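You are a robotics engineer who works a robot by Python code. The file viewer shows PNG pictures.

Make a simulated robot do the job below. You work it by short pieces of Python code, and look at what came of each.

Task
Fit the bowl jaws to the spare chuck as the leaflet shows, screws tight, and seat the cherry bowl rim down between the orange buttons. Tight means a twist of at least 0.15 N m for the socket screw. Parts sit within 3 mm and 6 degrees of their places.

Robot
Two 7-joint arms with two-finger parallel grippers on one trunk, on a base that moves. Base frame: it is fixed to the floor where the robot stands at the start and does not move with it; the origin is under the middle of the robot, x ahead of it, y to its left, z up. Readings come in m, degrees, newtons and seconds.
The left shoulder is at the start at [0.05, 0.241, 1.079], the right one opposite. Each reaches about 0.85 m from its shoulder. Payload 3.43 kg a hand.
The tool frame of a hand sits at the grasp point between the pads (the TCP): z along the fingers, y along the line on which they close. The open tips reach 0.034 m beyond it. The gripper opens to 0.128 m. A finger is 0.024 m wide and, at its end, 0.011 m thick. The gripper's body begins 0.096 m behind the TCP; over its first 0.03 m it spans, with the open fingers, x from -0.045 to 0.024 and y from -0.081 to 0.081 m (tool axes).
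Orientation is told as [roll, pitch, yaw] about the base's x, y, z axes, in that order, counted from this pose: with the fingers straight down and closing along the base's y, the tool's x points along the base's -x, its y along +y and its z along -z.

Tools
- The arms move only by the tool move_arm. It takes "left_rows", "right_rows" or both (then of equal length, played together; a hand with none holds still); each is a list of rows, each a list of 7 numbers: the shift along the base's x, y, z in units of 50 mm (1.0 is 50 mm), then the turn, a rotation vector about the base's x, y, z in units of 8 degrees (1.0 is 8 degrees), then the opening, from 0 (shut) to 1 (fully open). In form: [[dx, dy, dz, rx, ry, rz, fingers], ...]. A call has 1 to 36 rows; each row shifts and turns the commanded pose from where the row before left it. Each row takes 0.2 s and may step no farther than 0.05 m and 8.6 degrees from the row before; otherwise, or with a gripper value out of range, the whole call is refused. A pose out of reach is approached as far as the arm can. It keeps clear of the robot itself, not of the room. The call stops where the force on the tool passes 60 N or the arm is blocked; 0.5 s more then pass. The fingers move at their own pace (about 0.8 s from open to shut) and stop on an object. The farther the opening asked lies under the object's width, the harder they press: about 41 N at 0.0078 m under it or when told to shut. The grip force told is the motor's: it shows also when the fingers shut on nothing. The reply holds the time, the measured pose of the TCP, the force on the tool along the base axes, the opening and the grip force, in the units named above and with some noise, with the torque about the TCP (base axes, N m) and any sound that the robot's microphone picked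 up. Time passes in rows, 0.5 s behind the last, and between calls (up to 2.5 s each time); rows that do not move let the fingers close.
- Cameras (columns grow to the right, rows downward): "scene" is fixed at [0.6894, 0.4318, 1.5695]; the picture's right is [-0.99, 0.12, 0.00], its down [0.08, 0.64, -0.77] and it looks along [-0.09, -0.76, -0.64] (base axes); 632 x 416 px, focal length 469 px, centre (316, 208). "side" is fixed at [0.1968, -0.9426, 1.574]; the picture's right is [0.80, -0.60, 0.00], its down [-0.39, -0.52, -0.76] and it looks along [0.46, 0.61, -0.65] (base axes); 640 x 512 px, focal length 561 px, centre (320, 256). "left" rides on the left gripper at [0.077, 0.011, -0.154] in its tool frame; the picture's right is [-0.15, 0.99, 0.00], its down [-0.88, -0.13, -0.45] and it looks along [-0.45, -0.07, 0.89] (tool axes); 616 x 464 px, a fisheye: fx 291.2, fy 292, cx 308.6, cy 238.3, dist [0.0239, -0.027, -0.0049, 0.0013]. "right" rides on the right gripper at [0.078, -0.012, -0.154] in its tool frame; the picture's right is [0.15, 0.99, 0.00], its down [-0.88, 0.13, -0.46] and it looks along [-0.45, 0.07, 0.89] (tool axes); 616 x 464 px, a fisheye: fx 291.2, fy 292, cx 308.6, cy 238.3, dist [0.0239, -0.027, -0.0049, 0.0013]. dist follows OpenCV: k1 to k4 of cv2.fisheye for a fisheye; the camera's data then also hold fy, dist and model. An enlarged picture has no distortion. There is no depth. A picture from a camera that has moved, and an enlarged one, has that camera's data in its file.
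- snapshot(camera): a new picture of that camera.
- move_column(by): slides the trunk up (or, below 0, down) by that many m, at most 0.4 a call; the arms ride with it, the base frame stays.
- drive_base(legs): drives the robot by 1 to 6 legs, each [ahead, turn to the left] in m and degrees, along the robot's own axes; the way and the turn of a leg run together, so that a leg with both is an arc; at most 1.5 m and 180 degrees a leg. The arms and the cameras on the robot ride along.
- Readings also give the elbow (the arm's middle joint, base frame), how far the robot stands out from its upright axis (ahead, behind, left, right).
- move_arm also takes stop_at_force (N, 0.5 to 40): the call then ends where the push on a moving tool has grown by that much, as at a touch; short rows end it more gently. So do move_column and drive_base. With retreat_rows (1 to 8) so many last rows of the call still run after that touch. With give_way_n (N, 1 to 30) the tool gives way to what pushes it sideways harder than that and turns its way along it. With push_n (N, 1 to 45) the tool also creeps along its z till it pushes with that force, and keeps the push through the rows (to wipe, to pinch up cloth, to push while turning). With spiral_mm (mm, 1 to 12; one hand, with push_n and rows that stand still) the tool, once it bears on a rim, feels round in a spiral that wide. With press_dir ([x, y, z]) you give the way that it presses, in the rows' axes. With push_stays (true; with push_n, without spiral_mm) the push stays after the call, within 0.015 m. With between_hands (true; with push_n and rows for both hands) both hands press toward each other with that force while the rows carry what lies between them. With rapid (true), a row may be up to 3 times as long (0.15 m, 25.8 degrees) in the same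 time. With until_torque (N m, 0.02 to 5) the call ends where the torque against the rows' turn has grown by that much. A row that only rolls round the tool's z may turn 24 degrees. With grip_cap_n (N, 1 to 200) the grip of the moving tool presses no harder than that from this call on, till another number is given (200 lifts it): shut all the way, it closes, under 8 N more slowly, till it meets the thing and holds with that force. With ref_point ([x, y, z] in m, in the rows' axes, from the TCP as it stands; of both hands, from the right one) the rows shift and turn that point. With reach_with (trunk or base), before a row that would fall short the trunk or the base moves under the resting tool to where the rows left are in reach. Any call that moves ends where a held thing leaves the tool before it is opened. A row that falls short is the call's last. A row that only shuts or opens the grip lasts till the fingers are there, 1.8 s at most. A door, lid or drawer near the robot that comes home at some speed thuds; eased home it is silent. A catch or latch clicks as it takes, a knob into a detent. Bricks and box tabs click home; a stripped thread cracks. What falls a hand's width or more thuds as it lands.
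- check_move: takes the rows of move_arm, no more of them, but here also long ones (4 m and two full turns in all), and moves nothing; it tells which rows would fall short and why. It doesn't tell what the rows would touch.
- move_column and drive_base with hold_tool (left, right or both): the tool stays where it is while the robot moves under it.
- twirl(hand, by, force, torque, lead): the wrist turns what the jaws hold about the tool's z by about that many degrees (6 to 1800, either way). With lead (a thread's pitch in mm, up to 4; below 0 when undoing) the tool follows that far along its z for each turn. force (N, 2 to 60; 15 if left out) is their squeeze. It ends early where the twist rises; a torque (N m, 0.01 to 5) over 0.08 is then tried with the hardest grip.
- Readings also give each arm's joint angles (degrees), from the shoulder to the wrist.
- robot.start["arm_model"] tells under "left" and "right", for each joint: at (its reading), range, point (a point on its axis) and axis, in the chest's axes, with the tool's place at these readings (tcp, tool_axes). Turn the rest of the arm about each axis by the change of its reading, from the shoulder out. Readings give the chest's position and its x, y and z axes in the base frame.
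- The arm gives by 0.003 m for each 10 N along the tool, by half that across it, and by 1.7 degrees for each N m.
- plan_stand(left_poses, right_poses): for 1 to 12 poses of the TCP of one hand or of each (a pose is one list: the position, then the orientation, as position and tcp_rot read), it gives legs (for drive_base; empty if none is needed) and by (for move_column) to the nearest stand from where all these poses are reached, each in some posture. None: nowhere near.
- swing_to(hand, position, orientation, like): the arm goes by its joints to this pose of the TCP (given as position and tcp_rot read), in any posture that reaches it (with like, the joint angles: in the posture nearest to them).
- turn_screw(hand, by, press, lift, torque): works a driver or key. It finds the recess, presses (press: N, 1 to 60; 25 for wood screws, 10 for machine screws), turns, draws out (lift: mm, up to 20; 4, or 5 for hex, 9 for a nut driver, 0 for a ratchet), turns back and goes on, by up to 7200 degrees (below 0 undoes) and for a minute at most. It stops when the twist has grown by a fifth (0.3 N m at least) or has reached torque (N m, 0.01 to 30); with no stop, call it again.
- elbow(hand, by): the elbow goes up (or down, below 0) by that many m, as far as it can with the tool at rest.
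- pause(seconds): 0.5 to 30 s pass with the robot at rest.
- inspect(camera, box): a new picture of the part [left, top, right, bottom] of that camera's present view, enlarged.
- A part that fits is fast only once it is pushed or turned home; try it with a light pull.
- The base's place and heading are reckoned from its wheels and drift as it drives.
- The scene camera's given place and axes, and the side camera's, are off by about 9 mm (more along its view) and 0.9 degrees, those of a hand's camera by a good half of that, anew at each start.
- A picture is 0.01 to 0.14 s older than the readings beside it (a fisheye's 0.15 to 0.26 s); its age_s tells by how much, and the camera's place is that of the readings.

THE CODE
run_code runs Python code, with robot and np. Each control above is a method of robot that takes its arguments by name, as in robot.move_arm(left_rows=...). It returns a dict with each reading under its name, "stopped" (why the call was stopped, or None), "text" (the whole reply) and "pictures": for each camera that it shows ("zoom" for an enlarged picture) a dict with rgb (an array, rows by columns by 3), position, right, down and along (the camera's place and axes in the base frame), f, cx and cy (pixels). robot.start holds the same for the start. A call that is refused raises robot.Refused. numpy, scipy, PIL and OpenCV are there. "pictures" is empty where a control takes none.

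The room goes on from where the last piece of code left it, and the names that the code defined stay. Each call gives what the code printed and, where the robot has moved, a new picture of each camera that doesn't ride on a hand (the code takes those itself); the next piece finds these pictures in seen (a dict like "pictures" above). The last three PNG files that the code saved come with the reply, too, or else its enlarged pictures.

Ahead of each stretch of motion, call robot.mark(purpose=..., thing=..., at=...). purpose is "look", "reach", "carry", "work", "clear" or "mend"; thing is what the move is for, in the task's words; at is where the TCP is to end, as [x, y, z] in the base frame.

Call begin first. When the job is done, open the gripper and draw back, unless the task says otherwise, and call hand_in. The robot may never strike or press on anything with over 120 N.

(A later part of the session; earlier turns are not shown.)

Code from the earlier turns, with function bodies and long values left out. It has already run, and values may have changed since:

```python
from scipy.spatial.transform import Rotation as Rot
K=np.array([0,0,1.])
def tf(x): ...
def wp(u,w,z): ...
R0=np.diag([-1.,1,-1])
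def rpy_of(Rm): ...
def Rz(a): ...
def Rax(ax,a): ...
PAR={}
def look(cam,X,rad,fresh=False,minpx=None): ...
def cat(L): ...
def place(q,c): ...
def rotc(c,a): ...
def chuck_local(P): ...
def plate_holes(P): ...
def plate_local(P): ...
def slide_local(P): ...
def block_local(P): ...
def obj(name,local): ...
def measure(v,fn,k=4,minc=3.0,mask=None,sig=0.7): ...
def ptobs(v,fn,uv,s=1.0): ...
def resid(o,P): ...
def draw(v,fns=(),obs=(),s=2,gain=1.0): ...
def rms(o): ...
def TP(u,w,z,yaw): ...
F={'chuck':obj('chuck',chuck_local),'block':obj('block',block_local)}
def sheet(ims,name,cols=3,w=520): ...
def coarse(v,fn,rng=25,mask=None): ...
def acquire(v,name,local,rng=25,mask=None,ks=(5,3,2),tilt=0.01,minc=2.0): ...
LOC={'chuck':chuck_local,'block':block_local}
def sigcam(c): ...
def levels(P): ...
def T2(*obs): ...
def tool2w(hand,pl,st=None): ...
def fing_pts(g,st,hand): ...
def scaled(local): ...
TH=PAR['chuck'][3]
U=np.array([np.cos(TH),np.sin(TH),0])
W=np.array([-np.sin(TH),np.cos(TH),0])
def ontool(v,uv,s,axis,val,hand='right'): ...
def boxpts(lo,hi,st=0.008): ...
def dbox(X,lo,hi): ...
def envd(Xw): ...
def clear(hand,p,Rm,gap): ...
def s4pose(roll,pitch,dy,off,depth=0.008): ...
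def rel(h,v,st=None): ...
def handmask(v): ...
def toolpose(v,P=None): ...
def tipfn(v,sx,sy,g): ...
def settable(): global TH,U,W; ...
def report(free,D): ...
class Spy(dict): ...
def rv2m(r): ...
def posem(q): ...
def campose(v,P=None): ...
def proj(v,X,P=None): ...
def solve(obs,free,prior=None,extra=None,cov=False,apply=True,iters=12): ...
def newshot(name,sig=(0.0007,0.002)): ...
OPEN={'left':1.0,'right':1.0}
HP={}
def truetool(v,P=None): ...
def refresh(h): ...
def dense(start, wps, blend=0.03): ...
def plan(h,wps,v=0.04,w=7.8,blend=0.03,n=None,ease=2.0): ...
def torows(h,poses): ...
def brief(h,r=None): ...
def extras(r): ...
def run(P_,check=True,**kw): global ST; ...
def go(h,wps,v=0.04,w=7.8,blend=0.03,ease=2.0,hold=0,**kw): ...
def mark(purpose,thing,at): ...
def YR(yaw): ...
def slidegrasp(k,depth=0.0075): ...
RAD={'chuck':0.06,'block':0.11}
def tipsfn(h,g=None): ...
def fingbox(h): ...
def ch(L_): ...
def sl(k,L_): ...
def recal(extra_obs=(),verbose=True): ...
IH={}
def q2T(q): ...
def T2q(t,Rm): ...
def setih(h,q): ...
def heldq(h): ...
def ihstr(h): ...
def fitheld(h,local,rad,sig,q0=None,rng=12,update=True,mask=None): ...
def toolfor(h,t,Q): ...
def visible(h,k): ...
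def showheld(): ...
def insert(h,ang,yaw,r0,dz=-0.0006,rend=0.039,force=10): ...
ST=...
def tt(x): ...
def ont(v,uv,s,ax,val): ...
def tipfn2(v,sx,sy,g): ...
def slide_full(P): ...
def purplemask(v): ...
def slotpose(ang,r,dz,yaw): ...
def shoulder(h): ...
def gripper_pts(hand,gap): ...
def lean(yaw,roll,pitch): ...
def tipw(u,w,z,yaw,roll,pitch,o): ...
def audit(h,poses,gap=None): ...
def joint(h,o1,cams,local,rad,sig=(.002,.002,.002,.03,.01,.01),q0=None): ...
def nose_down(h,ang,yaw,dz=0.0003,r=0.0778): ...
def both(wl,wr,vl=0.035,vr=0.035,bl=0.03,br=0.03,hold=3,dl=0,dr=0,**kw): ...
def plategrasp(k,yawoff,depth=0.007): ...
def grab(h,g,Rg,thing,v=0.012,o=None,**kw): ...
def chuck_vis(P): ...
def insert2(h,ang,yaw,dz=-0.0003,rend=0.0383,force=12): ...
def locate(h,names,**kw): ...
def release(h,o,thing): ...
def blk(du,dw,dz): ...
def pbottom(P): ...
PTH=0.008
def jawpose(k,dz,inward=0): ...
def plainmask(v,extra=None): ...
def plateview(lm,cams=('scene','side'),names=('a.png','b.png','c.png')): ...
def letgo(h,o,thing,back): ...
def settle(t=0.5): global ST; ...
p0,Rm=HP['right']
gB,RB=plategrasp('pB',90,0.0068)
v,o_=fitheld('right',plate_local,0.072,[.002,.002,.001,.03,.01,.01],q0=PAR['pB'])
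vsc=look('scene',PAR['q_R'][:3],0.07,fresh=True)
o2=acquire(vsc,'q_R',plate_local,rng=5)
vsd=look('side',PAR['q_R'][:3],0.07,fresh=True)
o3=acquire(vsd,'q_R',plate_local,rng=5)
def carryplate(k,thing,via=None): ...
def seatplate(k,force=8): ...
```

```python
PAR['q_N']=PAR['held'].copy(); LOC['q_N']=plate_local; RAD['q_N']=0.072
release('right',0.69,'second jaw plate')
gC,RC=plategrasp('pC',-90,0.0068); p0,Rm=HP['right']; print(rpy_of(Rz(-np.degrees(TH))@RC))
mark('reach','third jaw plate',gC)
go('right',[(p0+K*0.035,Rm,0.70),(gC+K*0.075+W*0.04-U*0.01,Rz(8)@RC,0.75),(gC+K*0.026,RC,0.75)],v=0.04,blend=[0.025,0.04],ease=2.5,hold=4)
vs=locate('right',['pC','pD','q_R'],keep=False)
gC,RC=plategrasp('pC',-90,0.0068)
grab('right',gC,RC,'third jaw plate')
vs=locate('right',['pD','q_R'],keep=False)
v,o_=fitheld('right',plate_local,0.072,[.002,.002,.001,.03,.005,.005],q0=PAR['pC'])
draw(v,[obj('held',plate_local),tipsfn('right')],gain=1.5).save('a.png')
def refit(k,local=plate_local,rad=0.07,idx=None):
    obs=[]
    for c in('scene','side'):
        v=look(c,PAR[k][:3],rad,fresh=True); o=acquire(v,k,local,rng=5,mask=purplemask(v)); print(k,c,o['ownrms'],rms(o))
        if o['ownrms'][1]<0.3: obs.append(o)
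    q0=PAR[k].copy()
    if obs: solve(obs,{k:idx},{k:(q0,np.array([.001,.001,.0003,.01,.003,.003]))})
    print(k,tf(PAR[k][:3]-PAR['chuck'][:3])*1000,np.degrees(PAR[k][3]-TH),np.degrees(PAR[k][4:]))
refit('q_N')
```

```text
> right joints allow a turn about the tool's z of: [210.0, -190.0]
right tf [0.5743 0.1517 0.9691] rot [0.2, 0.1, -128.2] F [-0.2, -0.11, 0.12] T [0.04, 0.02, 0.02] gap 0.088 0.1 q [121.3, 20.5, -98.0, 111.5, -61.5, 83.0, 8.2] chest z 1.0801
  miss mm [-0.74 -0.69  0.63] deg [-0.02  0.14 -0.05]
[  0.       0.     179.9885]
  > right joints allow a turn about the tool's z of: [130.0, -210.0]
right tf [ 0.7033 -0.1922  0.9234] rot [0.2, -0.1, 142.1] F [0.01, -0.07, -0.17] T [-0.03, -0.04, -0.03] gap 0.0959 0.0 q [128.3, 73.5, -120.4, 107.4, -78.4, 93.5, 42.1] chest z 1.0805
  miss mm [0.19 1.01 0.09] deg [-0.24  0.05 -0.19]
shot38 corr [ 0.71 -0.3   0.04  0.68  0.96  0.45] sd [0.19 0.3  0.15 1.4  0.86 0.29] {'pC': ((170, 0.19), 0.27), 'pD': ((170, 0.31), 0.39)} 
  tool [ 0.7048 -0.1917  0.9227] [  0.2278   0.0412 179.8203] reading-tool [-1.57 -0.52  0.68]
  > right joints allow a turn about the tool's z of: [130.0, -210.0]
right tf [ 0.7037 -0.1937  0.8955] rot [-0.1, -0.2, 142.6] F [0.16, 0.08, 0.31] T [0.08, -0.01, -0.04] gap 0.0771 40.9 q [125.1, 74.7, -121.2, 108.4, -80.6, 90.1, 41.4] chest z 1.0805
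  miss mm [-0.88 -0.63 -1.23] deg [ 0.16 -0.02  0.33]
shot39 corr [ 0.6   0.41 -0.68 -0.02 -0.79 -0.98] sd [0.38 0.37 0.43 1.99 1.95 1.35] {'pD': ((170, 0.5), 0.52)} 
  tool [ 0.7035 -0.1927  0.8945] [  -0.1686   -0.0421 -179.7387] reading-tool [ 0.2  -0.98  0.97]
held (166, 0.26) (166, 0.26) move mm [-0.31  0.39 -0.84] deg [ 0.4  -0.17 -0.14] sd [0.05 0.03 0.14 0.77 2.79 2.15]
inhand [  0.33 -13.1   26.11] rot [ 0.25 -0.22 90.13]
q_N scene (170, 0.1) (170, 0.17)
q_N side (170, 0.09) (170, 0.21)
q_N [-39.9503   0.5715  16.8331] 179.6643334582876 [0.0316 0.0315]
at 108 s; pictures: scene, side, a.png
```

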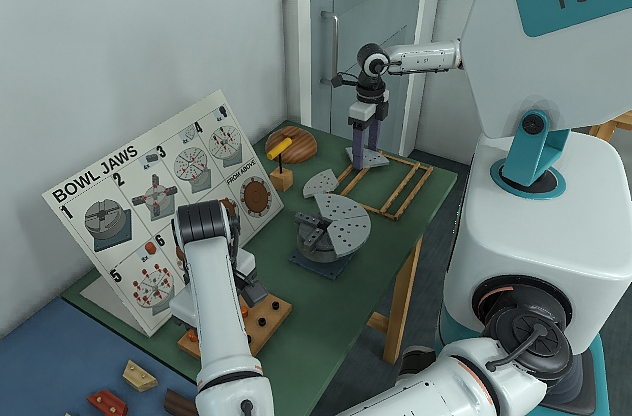

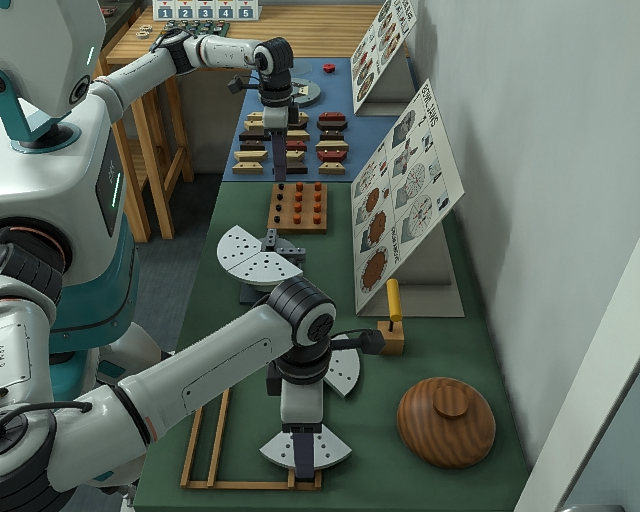

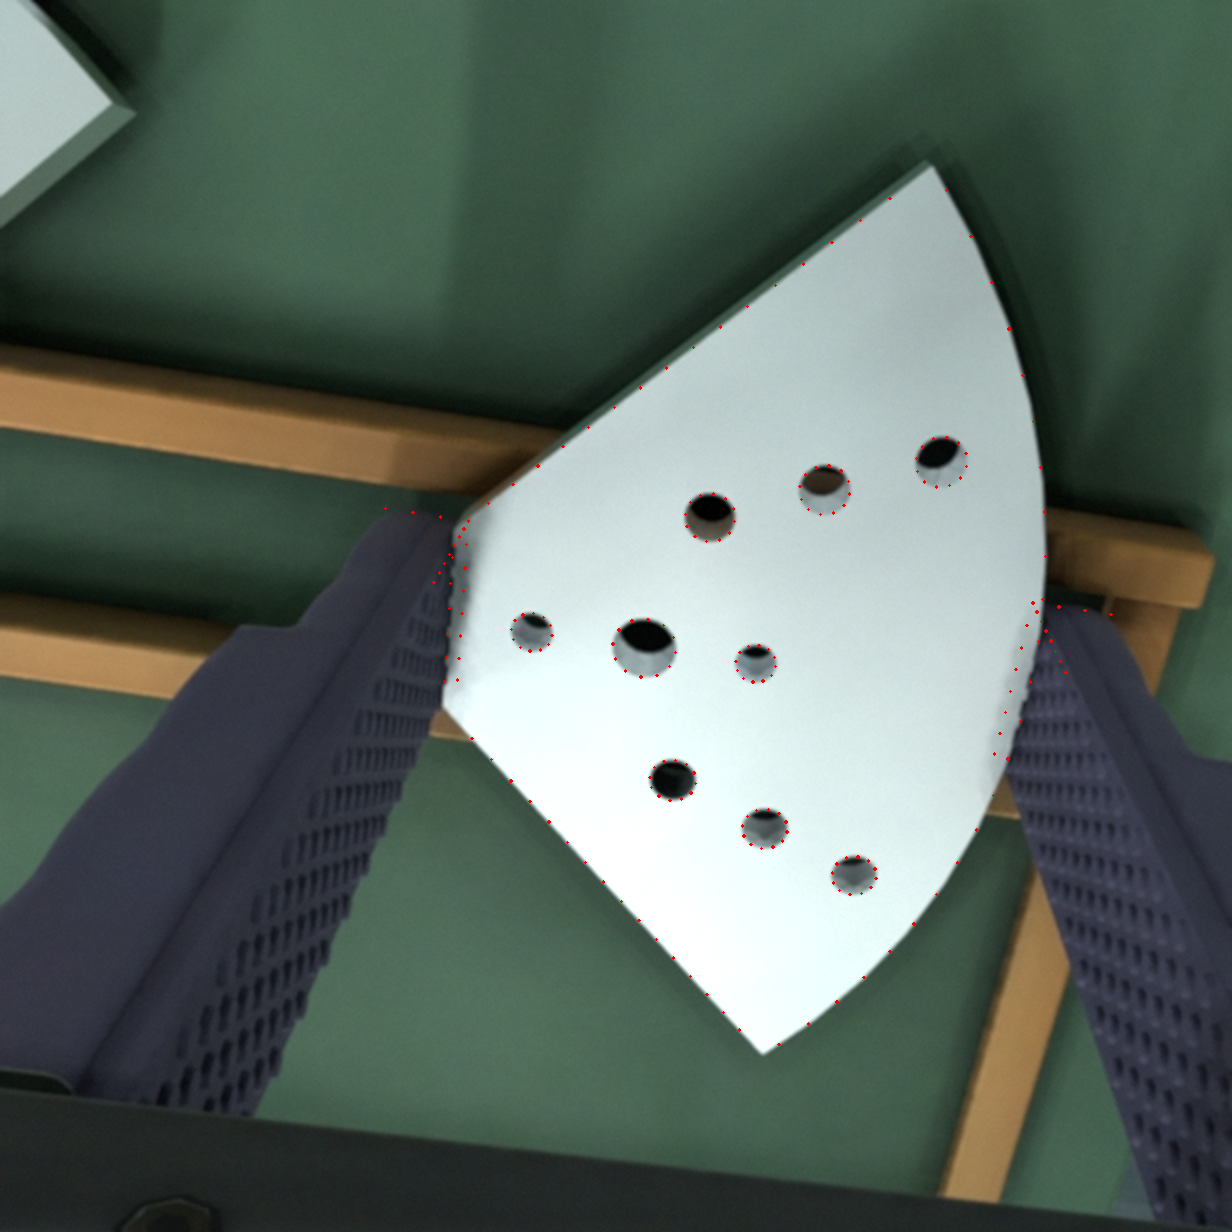

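```python
IH['right']=(IH['right'][0]+[-0.0001,0,0.0003],IH['right'][1])
carryplate('F','third jaw plate')
plateview(['q_R','q_N','j_L','pD','block'])
```

```text
> right joints allow a turn about the tool's z of: [210.0, -160.0]
right tf [0.6807 0.1493 0.9806] rot [-0.1, -0.3, -127.5] F [0.12, 0.07, -1.14] T [-0.02, 0.02, 0.01] gap 0.0771 40.6 q [117.0, 19.5, -100.4, 90.8, -64.6, 89.4, -10.9] chest z 1.08
  miss mm [2.27 0.21 0.65] deg [-0.18 -0.09 -0.09]
shot40 corr [-0.89  0.41  0.76  2.32  0.13  1.14] sd [0.19 0.17 0.16 0.72 1.06 0.33] {'q_R': ((74, 0.31), 0.27), 'q_N': ((166, 0.23), 0.24), 'j_L': ((54, 0.24), 0.62)} 
  tool [0.6813 0.1502 0.9794] [ -0.1226  -0.2389 -89.8389] reading-tool [-0.65 -0.91  1.24]
held (164, 0.15) (164, 0.16) move mm [-0.01  0.06  0.07] deg [ 0.05 -0.04 -0.1 ] sd [0.03 0.05 0.14 0.78 2.19 2.8 ]
inhand [  0.28 -13.11  26.34] rot [ 0.28 -0.32 90.18]
scene (145, 0.1)
side (165, 0.12)
[(164, 0.19), (145, 0.12), (165, 0.12)]
held rel chuck [40.9004  0.2431 28.4955] yaw 0.3300995590710466 tilt(u,w) [-0.0849 -0.0859]
inhand [  0.32 -13.13  26.25] rot [ 0.19 -0.18 90.17]
at 113 s; pictures: scene, side, a.png, b.png, c.png
```

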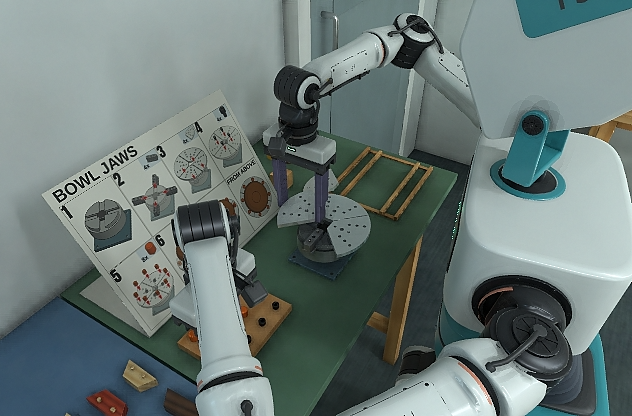

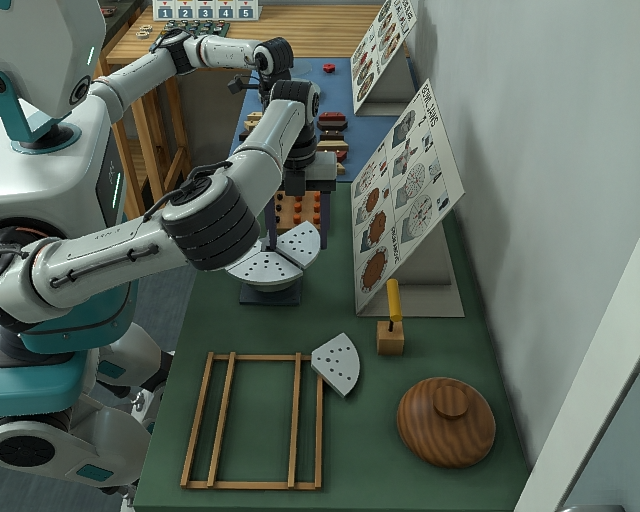

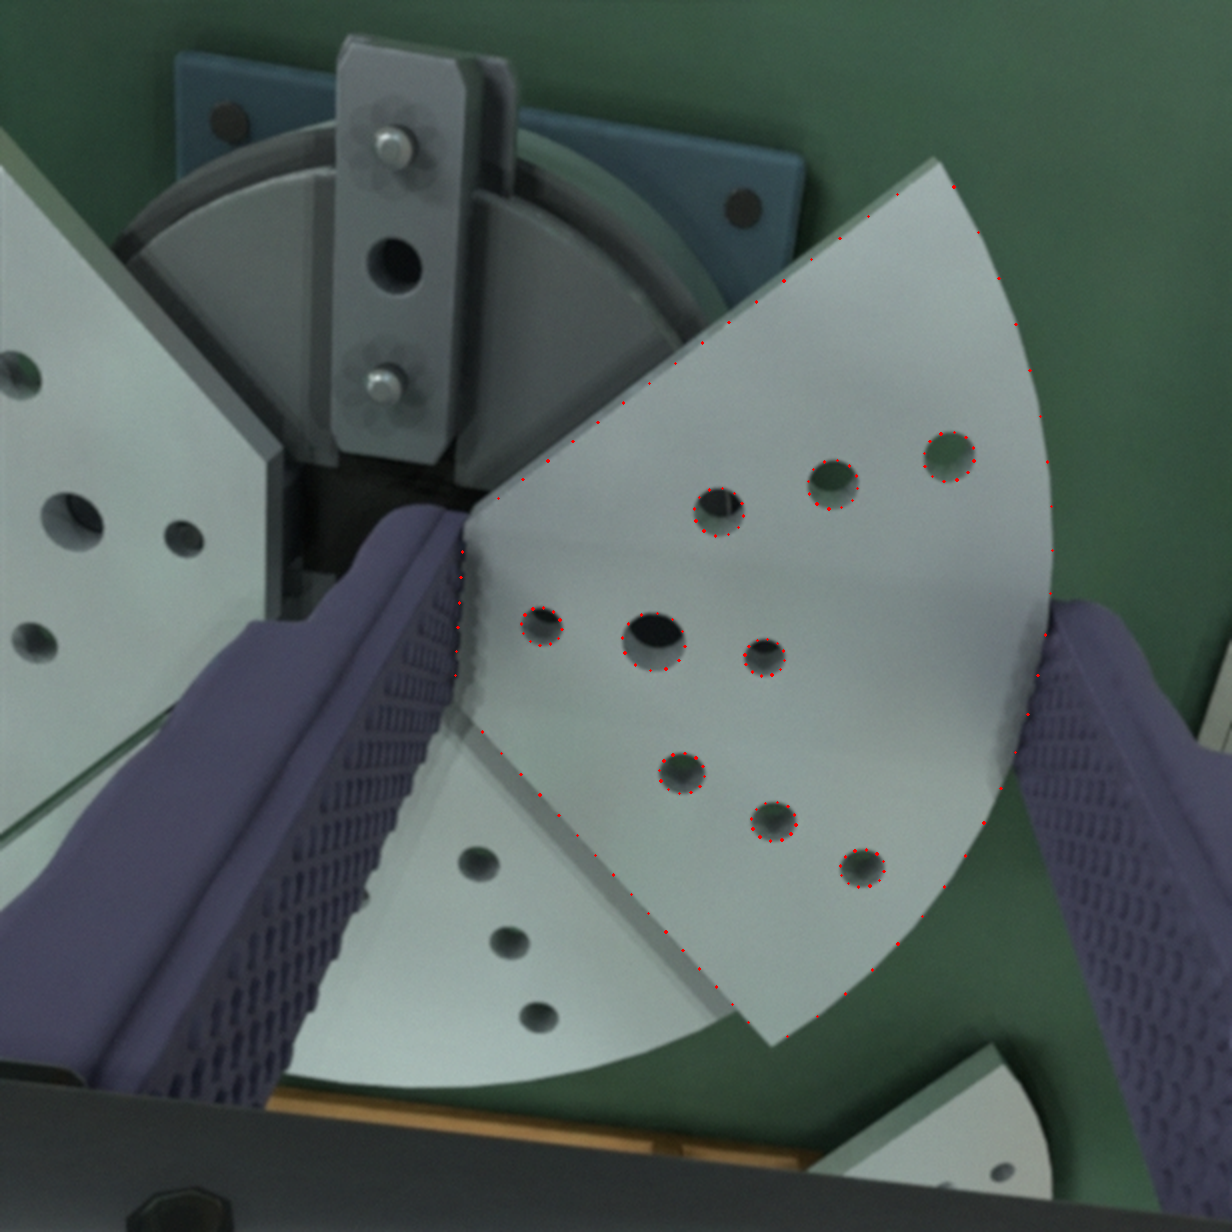

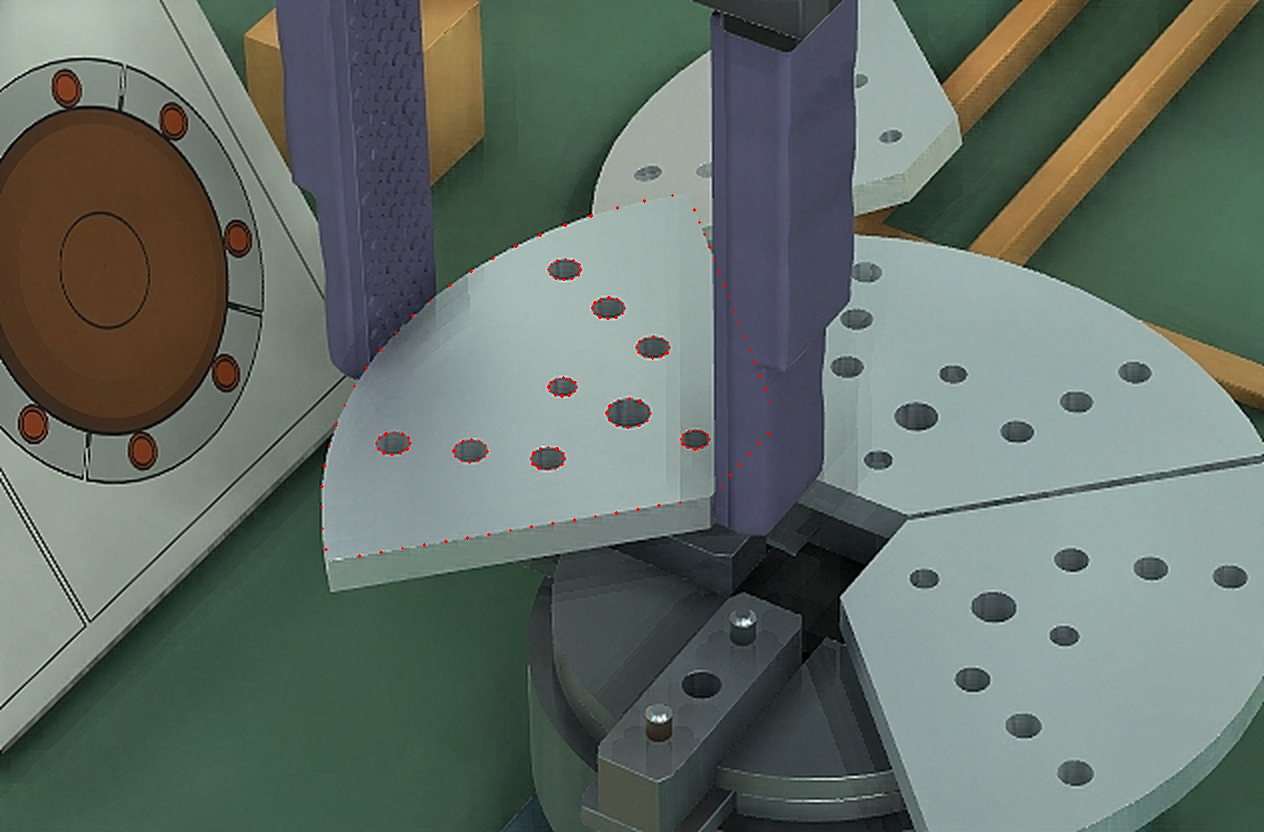

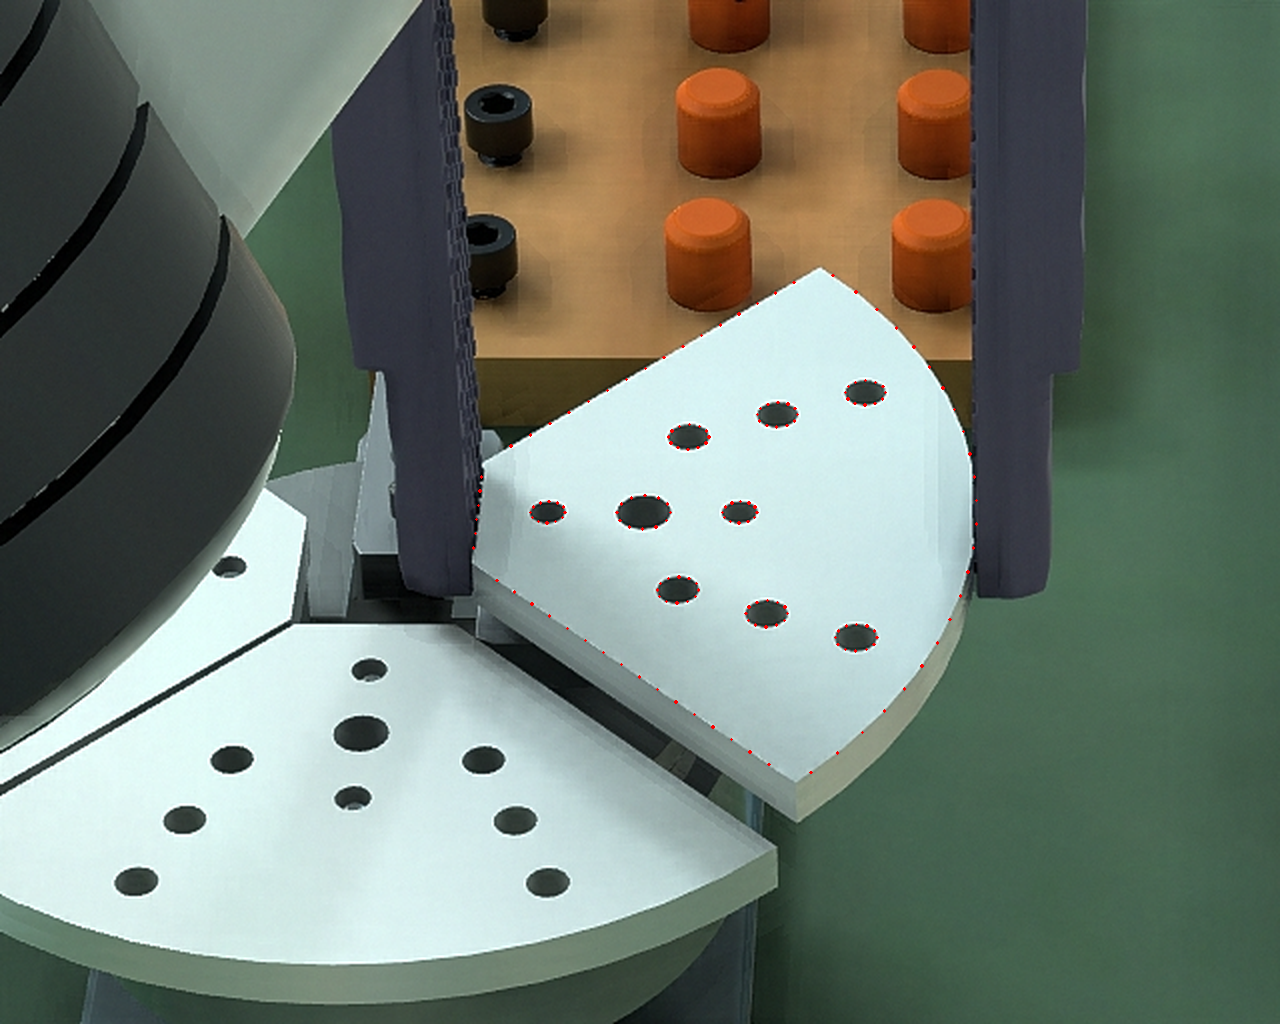

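```python
IH['right']=(IH['right'][0]+[-0.0002,0,0],IH['right'][1])
seatplate('F')
plateview(['q_R','q_N','j_L','pD','block'],names=('a.png','b.png'))
```

```text
> right joints allow a turn about the tool's z of: [210.0, -160.0]
right tf [0.6797 0.1492 0.9684] rot [-0.2, -0.3, -127.5] F [-0.11, -0.45, 4.39] T [0.09, 0.08, 0.02] gap 0.0771 41.0 q [116.0, 19.9, -100.9, 92.0, -65.6, 88.2, -10.4] chest z 1.08
  miss mm [ 0.02 -1.69  1.57] deg [-0.01  0.13 -0.04]
shot41 corr [ 0.18  0.93  0.79  0.77 -2.2   0.47] sd [0.18 0.17 0.16 0.77 1.04 0.32] {'q_R': ((81, 0.2), 0.23), 'q_N': ((164, 0.26), 0.26), 'j_L': ((53, 0.15), 0.58)} 
  tool [0.68   0.1495 0.9677] [ -0.2049  -0.1644 -89.8628] reading-tool [-0.26 -0.26  0.74]
held (165, 0.16) (165, 0.17) move mm [ 0.03  0.17 -0.09] deg [-0.01 -0.02  0.  ] sd [0.03 0.05 0.14 0.78 2.18 2.8 ]
inhand [  0.28 -13.09  26.34] rot [ 0.17 -0.19 90.15]
scene (146, 0.1)
side (168, 0.13)
[(165, 0.16), (146, 0.1), (168, 0.12)]
held rel chuck [39.5461 -0.4336 16.7561] yaw 0.3023521695289018 tilt(u,w) [-0.0137  0.0034]
inhand [  0.34 -13.12  26.24] rot [ 0.22 -0.22 90.15]
at 116 s; pictures: scene, side, a.png, b.png
```

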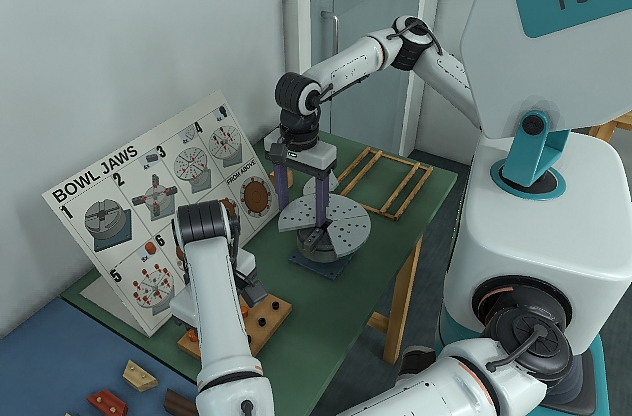

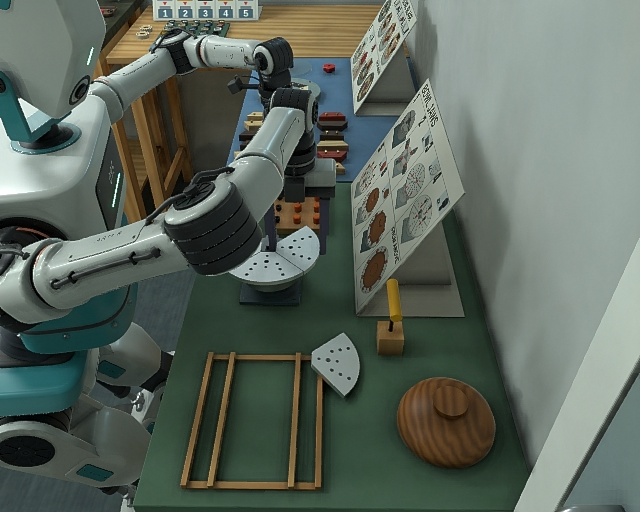

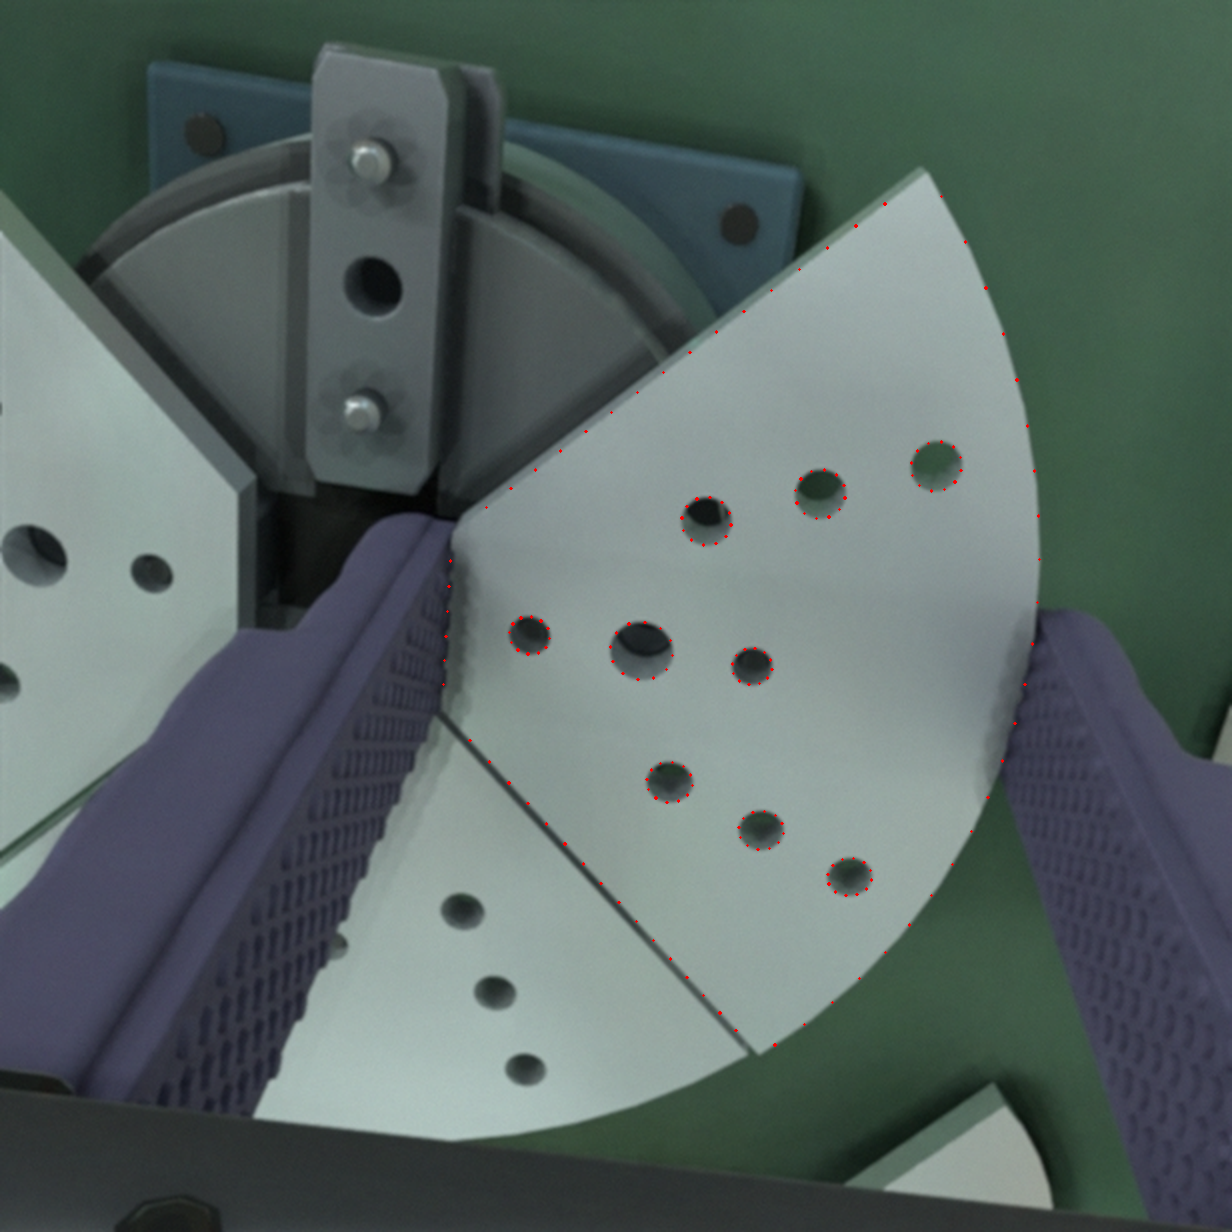

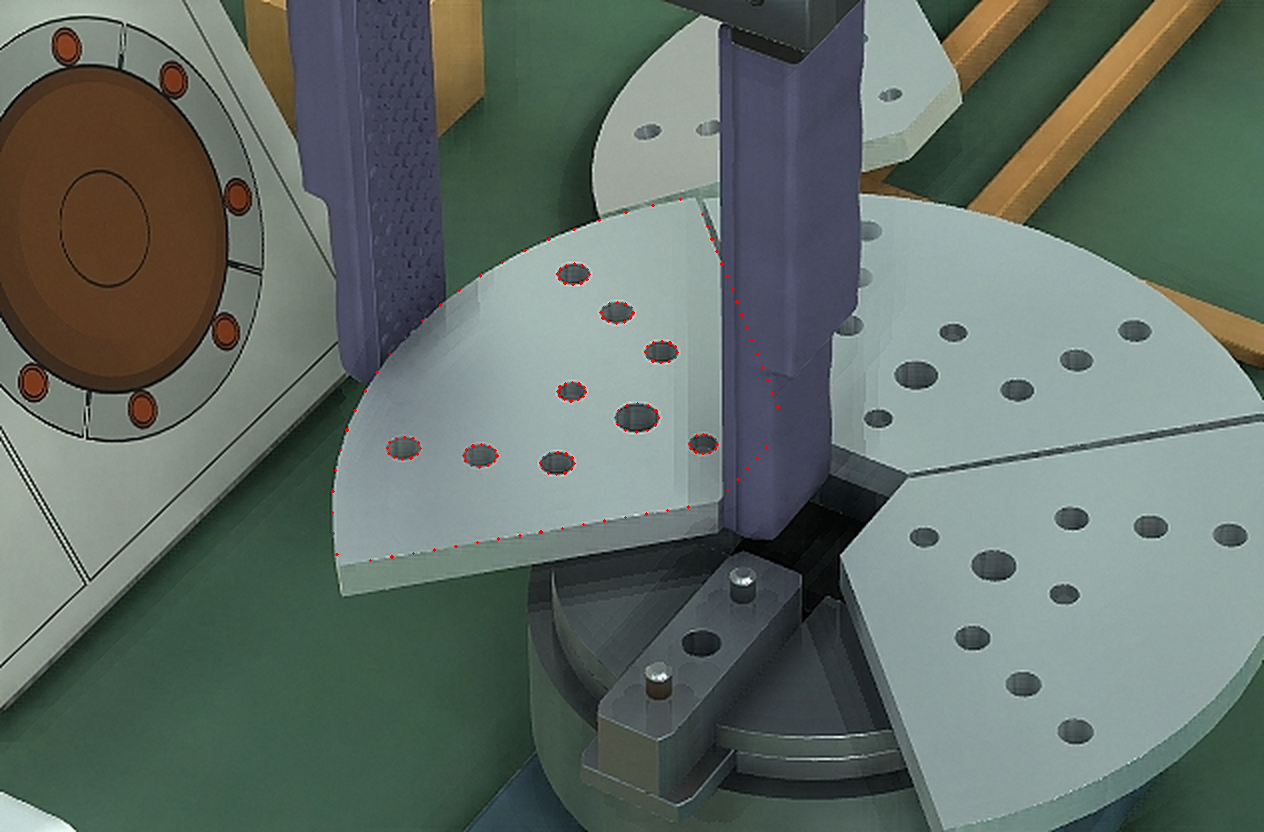

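```python
PAR['q_F']=PAR['held'].copy(); LOC['q_F']=plate_local; RAD['q_F']=0.072
_gp2=gripper_pts
def gripper_pts(hand,gap):
    G=_gp2(hand,gap); hy=max(0.066,gap/2+0.017)
    G['fing']=np.vstack([boxpts([-.0125,gap/2,-.096],[.0125,gap/2+.0165,0.0],0.004),boxpts([-.0125,-gap/2-.0165,-.096],[.0125,-gap/2,0.0],0.004)]); return G
def graspD(theta=9.5,dout=0.0043):
    t,Q=posem(PAR['pD']); tilt=np.degrees(np.arccos(Q[2,2]))
    Qt=Rax(Q[:,1],theta-tilt)@Q; Rm=Qt@Rz(-90)@R0
    outer=t+Q@np.array([0.052,0,0]); tip=outer-Qt[:,0]*0.039-Qt[:,2]*dout
    return tip+Qt[:,2]*0.034,Rm
gD,RD=graspD(); print(tf(gD),rpy_of(Rz(-np.degrees(TH))@RD))
oD=0.665; p0,Rm=HP['right']
hD=gD-RD[:,2]*0.024-U*0.002
wps=[(p0+K*0.033+W*0.0005,Rm,0.69),(hD+K*0.075-U*0.03+W*0.01,Rax(W,-7)@RD,oD),(hD,RD,oD)]
OPEN['right']=0.69; pp=plan('right',wps,v=0.035,blend=[0.02,0.04],ease=2.5); OPEN['right']=0
audit('right',pp+[(gD,RD,oD)])
print('outer tip over table',(gD+RD@np.array([0,0.0425+0.009,0.034]))[2]-PAR['s4'][2]+0.0197,(gD+RD@np.array([0,-0.0425-0.009,0.034]))[2]-PAR['s4'][2]+0.0197)
```

```text
[ 0.752  -0.0456  0.8928] [ -9.5     -0.0038 -90.1364]
0 [0.68  0.15  0.943] reach 0.456 [(('tip', 'leaf'), 86), (('fing', 'leaf'), 99)]
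1 [0.681 0.144 0.963] reach 0.460 [(('tip', 'leaf'), 95), (('fing', 'leaf'), 108)]
2 [0.688 0.113 0.965] reach 0.452 [(('tip', 'leaf'), 90), (('tip', 'key'), 101)]
3 [0.696 0.081 0.963] reach 0.445 [(('tip', 'key'), 81), (('tip', 'leaf'), 83)]
4 [0.703 0.05  0.962] reach 0.439 [(('tip', 'key'), 70), (('fing', 'key'), 72)]
5 [0.71  0.018 0.96 ] reach 0.437 [(('tip', 'key'), 63), (('fing', 'key'), 65)]
6 [ 0.718 -0.013  0.957] reach 0.437 [(('tip', 'key'), 55), (('fing', 'key'), 56)]
7 [ 0.729 -0.035  0.938] reach 0.445 [(('fing', 'key'), 38), (('tip', 'key'), 43)]
8 [ 0.739 -0.042  0.909] reach 0.459 [(('fing', 'key'), 23), (('tip', 'key'), 28)]
9 [ 0.746 -0.045  0.89 ] reach 0.470 [(('fing', 'key'), 11), (('tip', 'key'), 19)]
10 [ 0.748 -0.046  0.883] reach 0.474 [(('fing', 'key'), 7), (('tip', 'key'), 17)]
11 [ 0.746 -0.046  0.859] reach 0.469 [(('fing', 'key'), 5), (('body', 'key'), 8)]
outer tip over table 0.001144987398052414 0.01814488967438416
at 116 s; pictures: none, as the robot has not moved
```

```python
letgo('right',0.69,'third jaw plate',K*0.0015+W*0.0003)
p0,Rm=HP['right']; hD=gD-RD[:,2]*0.024-U*0.004
mark('reach','tilted jaw plate',gD)
go('right',[(p0+K*0.033+W*0.0007,Rm,0.69),(hD+K*0.075-U*0.03+W*0.01,Rax(W,-7)@RD,oD),(hD,RD,oD)],v=0.035,blend=[0.02,0.04],ease=2.8,hold=5)
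vs=locate('right',['pD','q_R'],keep=False)
draw(vs['pD'],[F['pD'],tipsfn('right')],gain=1.5).save('a.png')
print(clear('right',*HP['right'],0.085))
v=look('side',wp(0.80,-0.045,0.92),0.08,fresh=True); draw(v,gain=1.4).save('b.png')
refit('q_F')
```

```text
> right joints allow a turn about the tool's z of: [210.0, -160.0]
right tf [0.6802 0.1493 0.9672] rot [-0.2, -0.3, -127.5] F [0.3, 0.0, 0.5] T [-0.01, -0.01, -0.01] gap 0.0879 0.0 q [115.9, 19.9, -100.9, 92.1, -65.6, 88.1, -10.3] chest z 1.08
  miss mm [ 0.23 -0.47 -1.82] deg [0.02 0.   0.02]
  > right joints allow a turn about the tool's z of: [220.0, -130.0]
right tf [ 0.7512 -0.0463  0.9162] rot [-9.2, 0.1, -127.8] F [0.06, -0.04, -0.06] T [0.01, 0.04, 0.0] gap 0.0854 0.1 q [109.2, 44.8, -105.9, 87.2, -69.2, 94.3, -39.0] chest z 1.0808
  miss mm [-0.49  1.35 -0.52] deg [-0.04 -0.35  0.06]
shot42 corr [-0.   -0.48 -0.74 -1.53  1.9   1.15] sd [0.4  0.36 0.22 1.73 1.93 0.73] {'pD': ((162, 0.28), 0.31)} 
  tool [ 0.7517 -0.045   0.9154] [ -9.2293   0.0441 -90.0099] reading-tool [-0.51 -1.29  0.79]
[(('fing', 'key'), np.float64(0.008980960317121431)), (('tip', 'key'), np.float64(0.018144524928664904)), (('body', 'key'), np.float64(0.03029731164856643))]
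q_F scene (170, 0.09) (170, 0.11)
q_F side (83, 0.1) (83, 0.15)
q_F [39.5448 -0.4387 16.7632] 0.3327325325568655 [0.0593 0.0297]
at 120 s; pictures: scene, side, a.png, b.png
```

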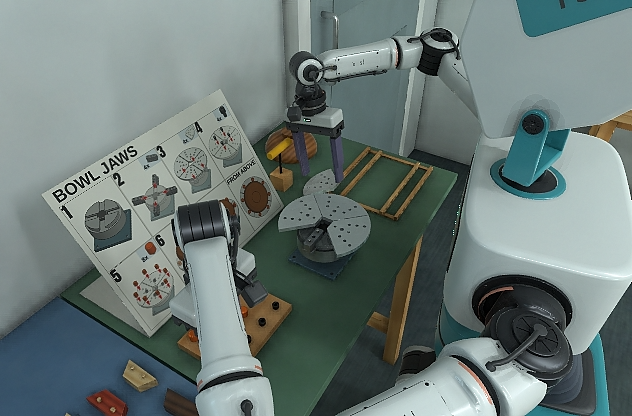

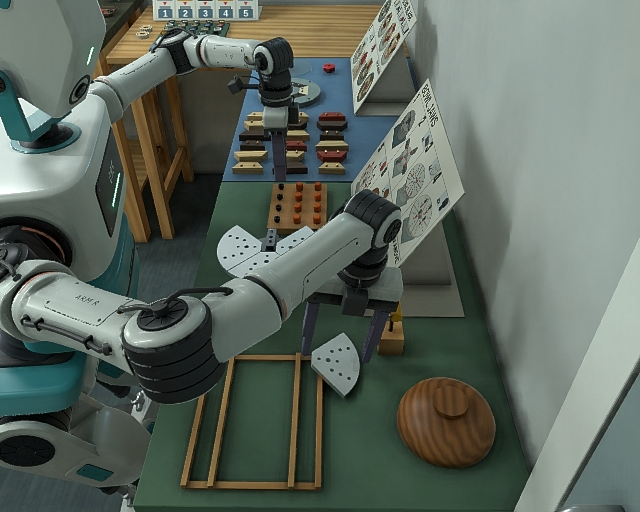

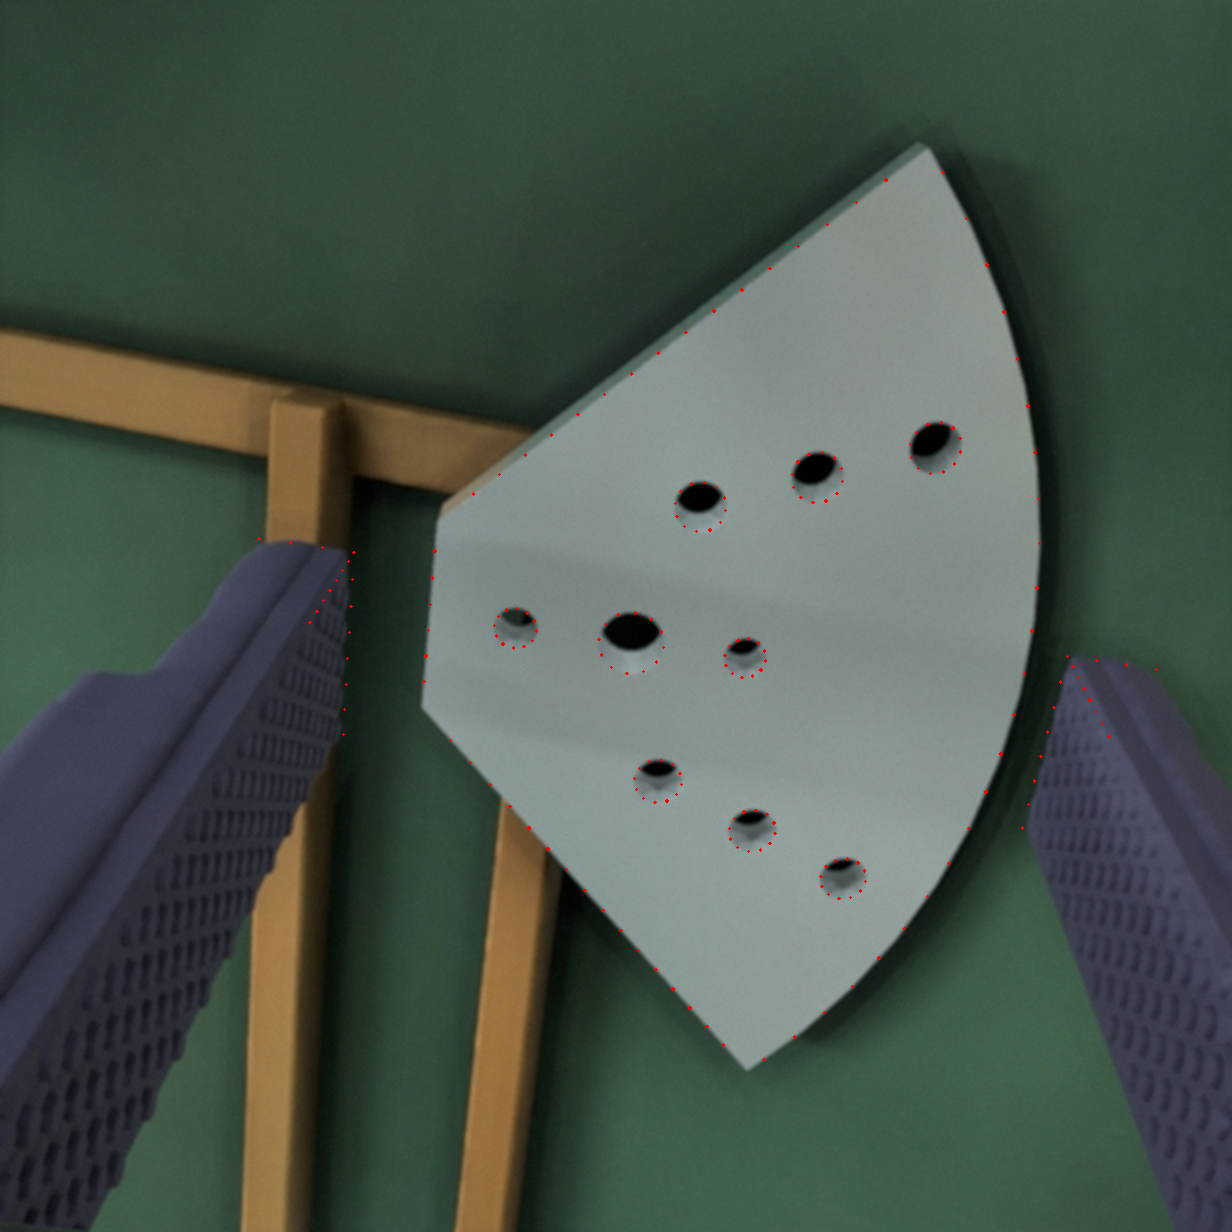

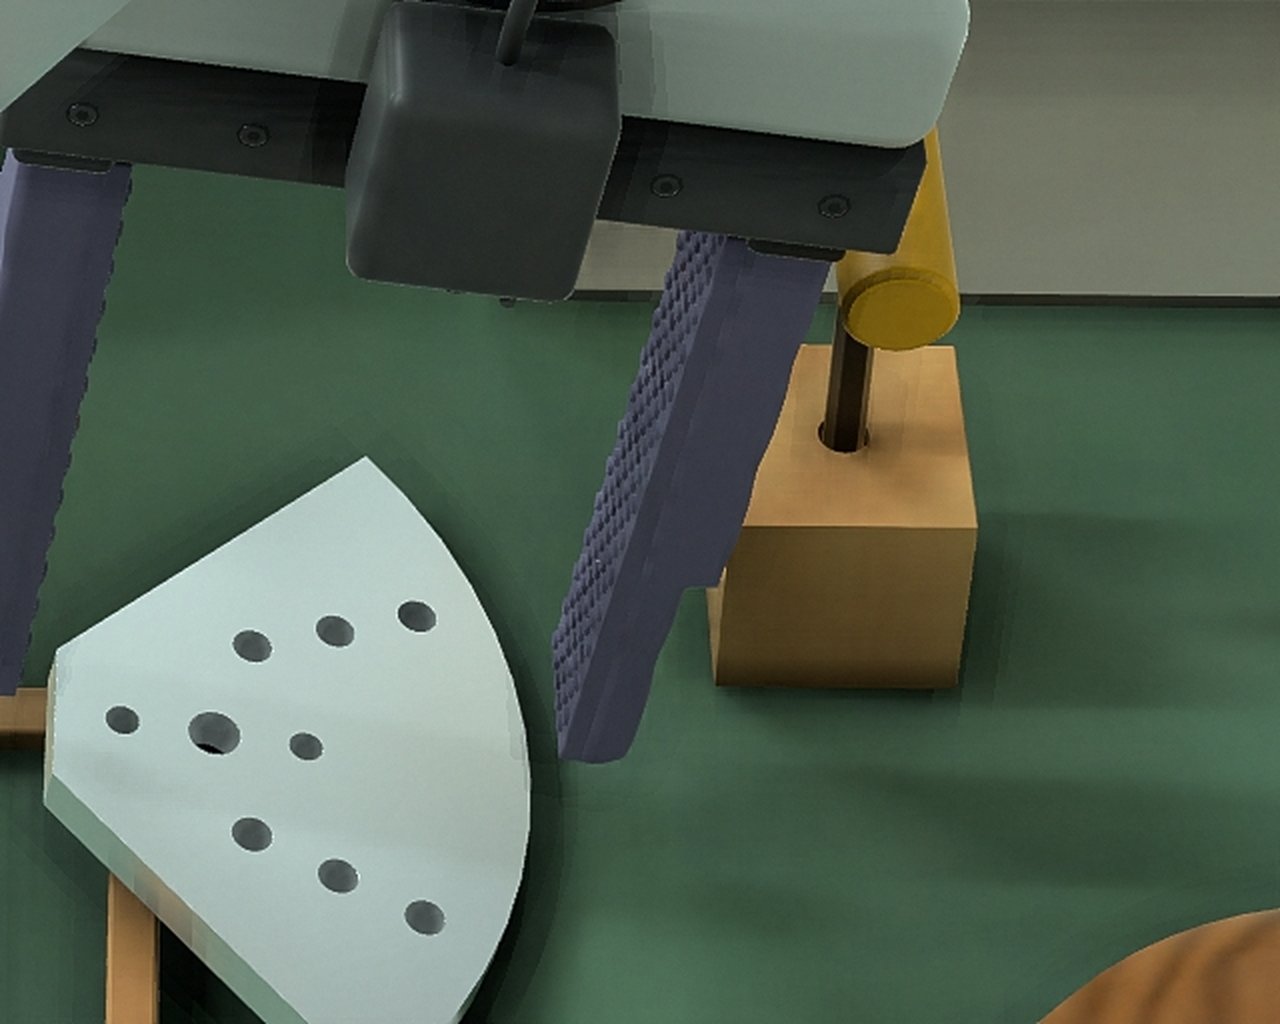

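```python
gD,RD=graspD()
mark('reach','tilted jaw plate',gD)
go('right',[(gD-RD[:,2]*0.008,RD,oD),(gD,RD,oD)],v=0.008,blend=0.005,ease=1.8,hold=4)
vs=locate('right',['pD'],keep=False)
print('off in tool axes',(gD-HP['right'][0])@RD*1000, clear('right',*HP['right'],0.085))
```

```text
> right joints allow a turn about the tool's z of: [220.0, -130.0]
right tf [ 0.7513 -0.0469  0.8925] rot [-9.6, -0.1, -128.2] F [-0.09, -0.05, -0.42] T [0.0, 0.01, 0.02] gap 0.0854 0.1 q [106.7, 44.9, -106.6, 87.5, -70.6, 92.1, -38.6] chest z 1.0808
  miss mm [-0.23 -0.37 -0.72] deg [ 0.02  0.23 -0.43]
shot43 corr [ 0.35  0.43 -0.33 -1.41  1.03  0.45] sd [0.36 0.32 0.22 1.74 1.96 0.76] {'pD': ((155, 0.19), 0.26)} 
  tool [ 0.7518 -0.0457  0.8919] [ -9.6868  -0.2298 -90.5385] reading-tool [-0.51 -1.2   0.6 ]
off in tool axes [ 0.1001  0.0161 -0.9293] [(('fing', 'key'), np.float64(0.004382354107024063)), (('body', 'key'), np.float64(0.0062561493353965585)), (('tip', 'key'), np.float64(0.016982595750352415))]
at 122 s; pictures: scene, side, 728_zoom.png
```

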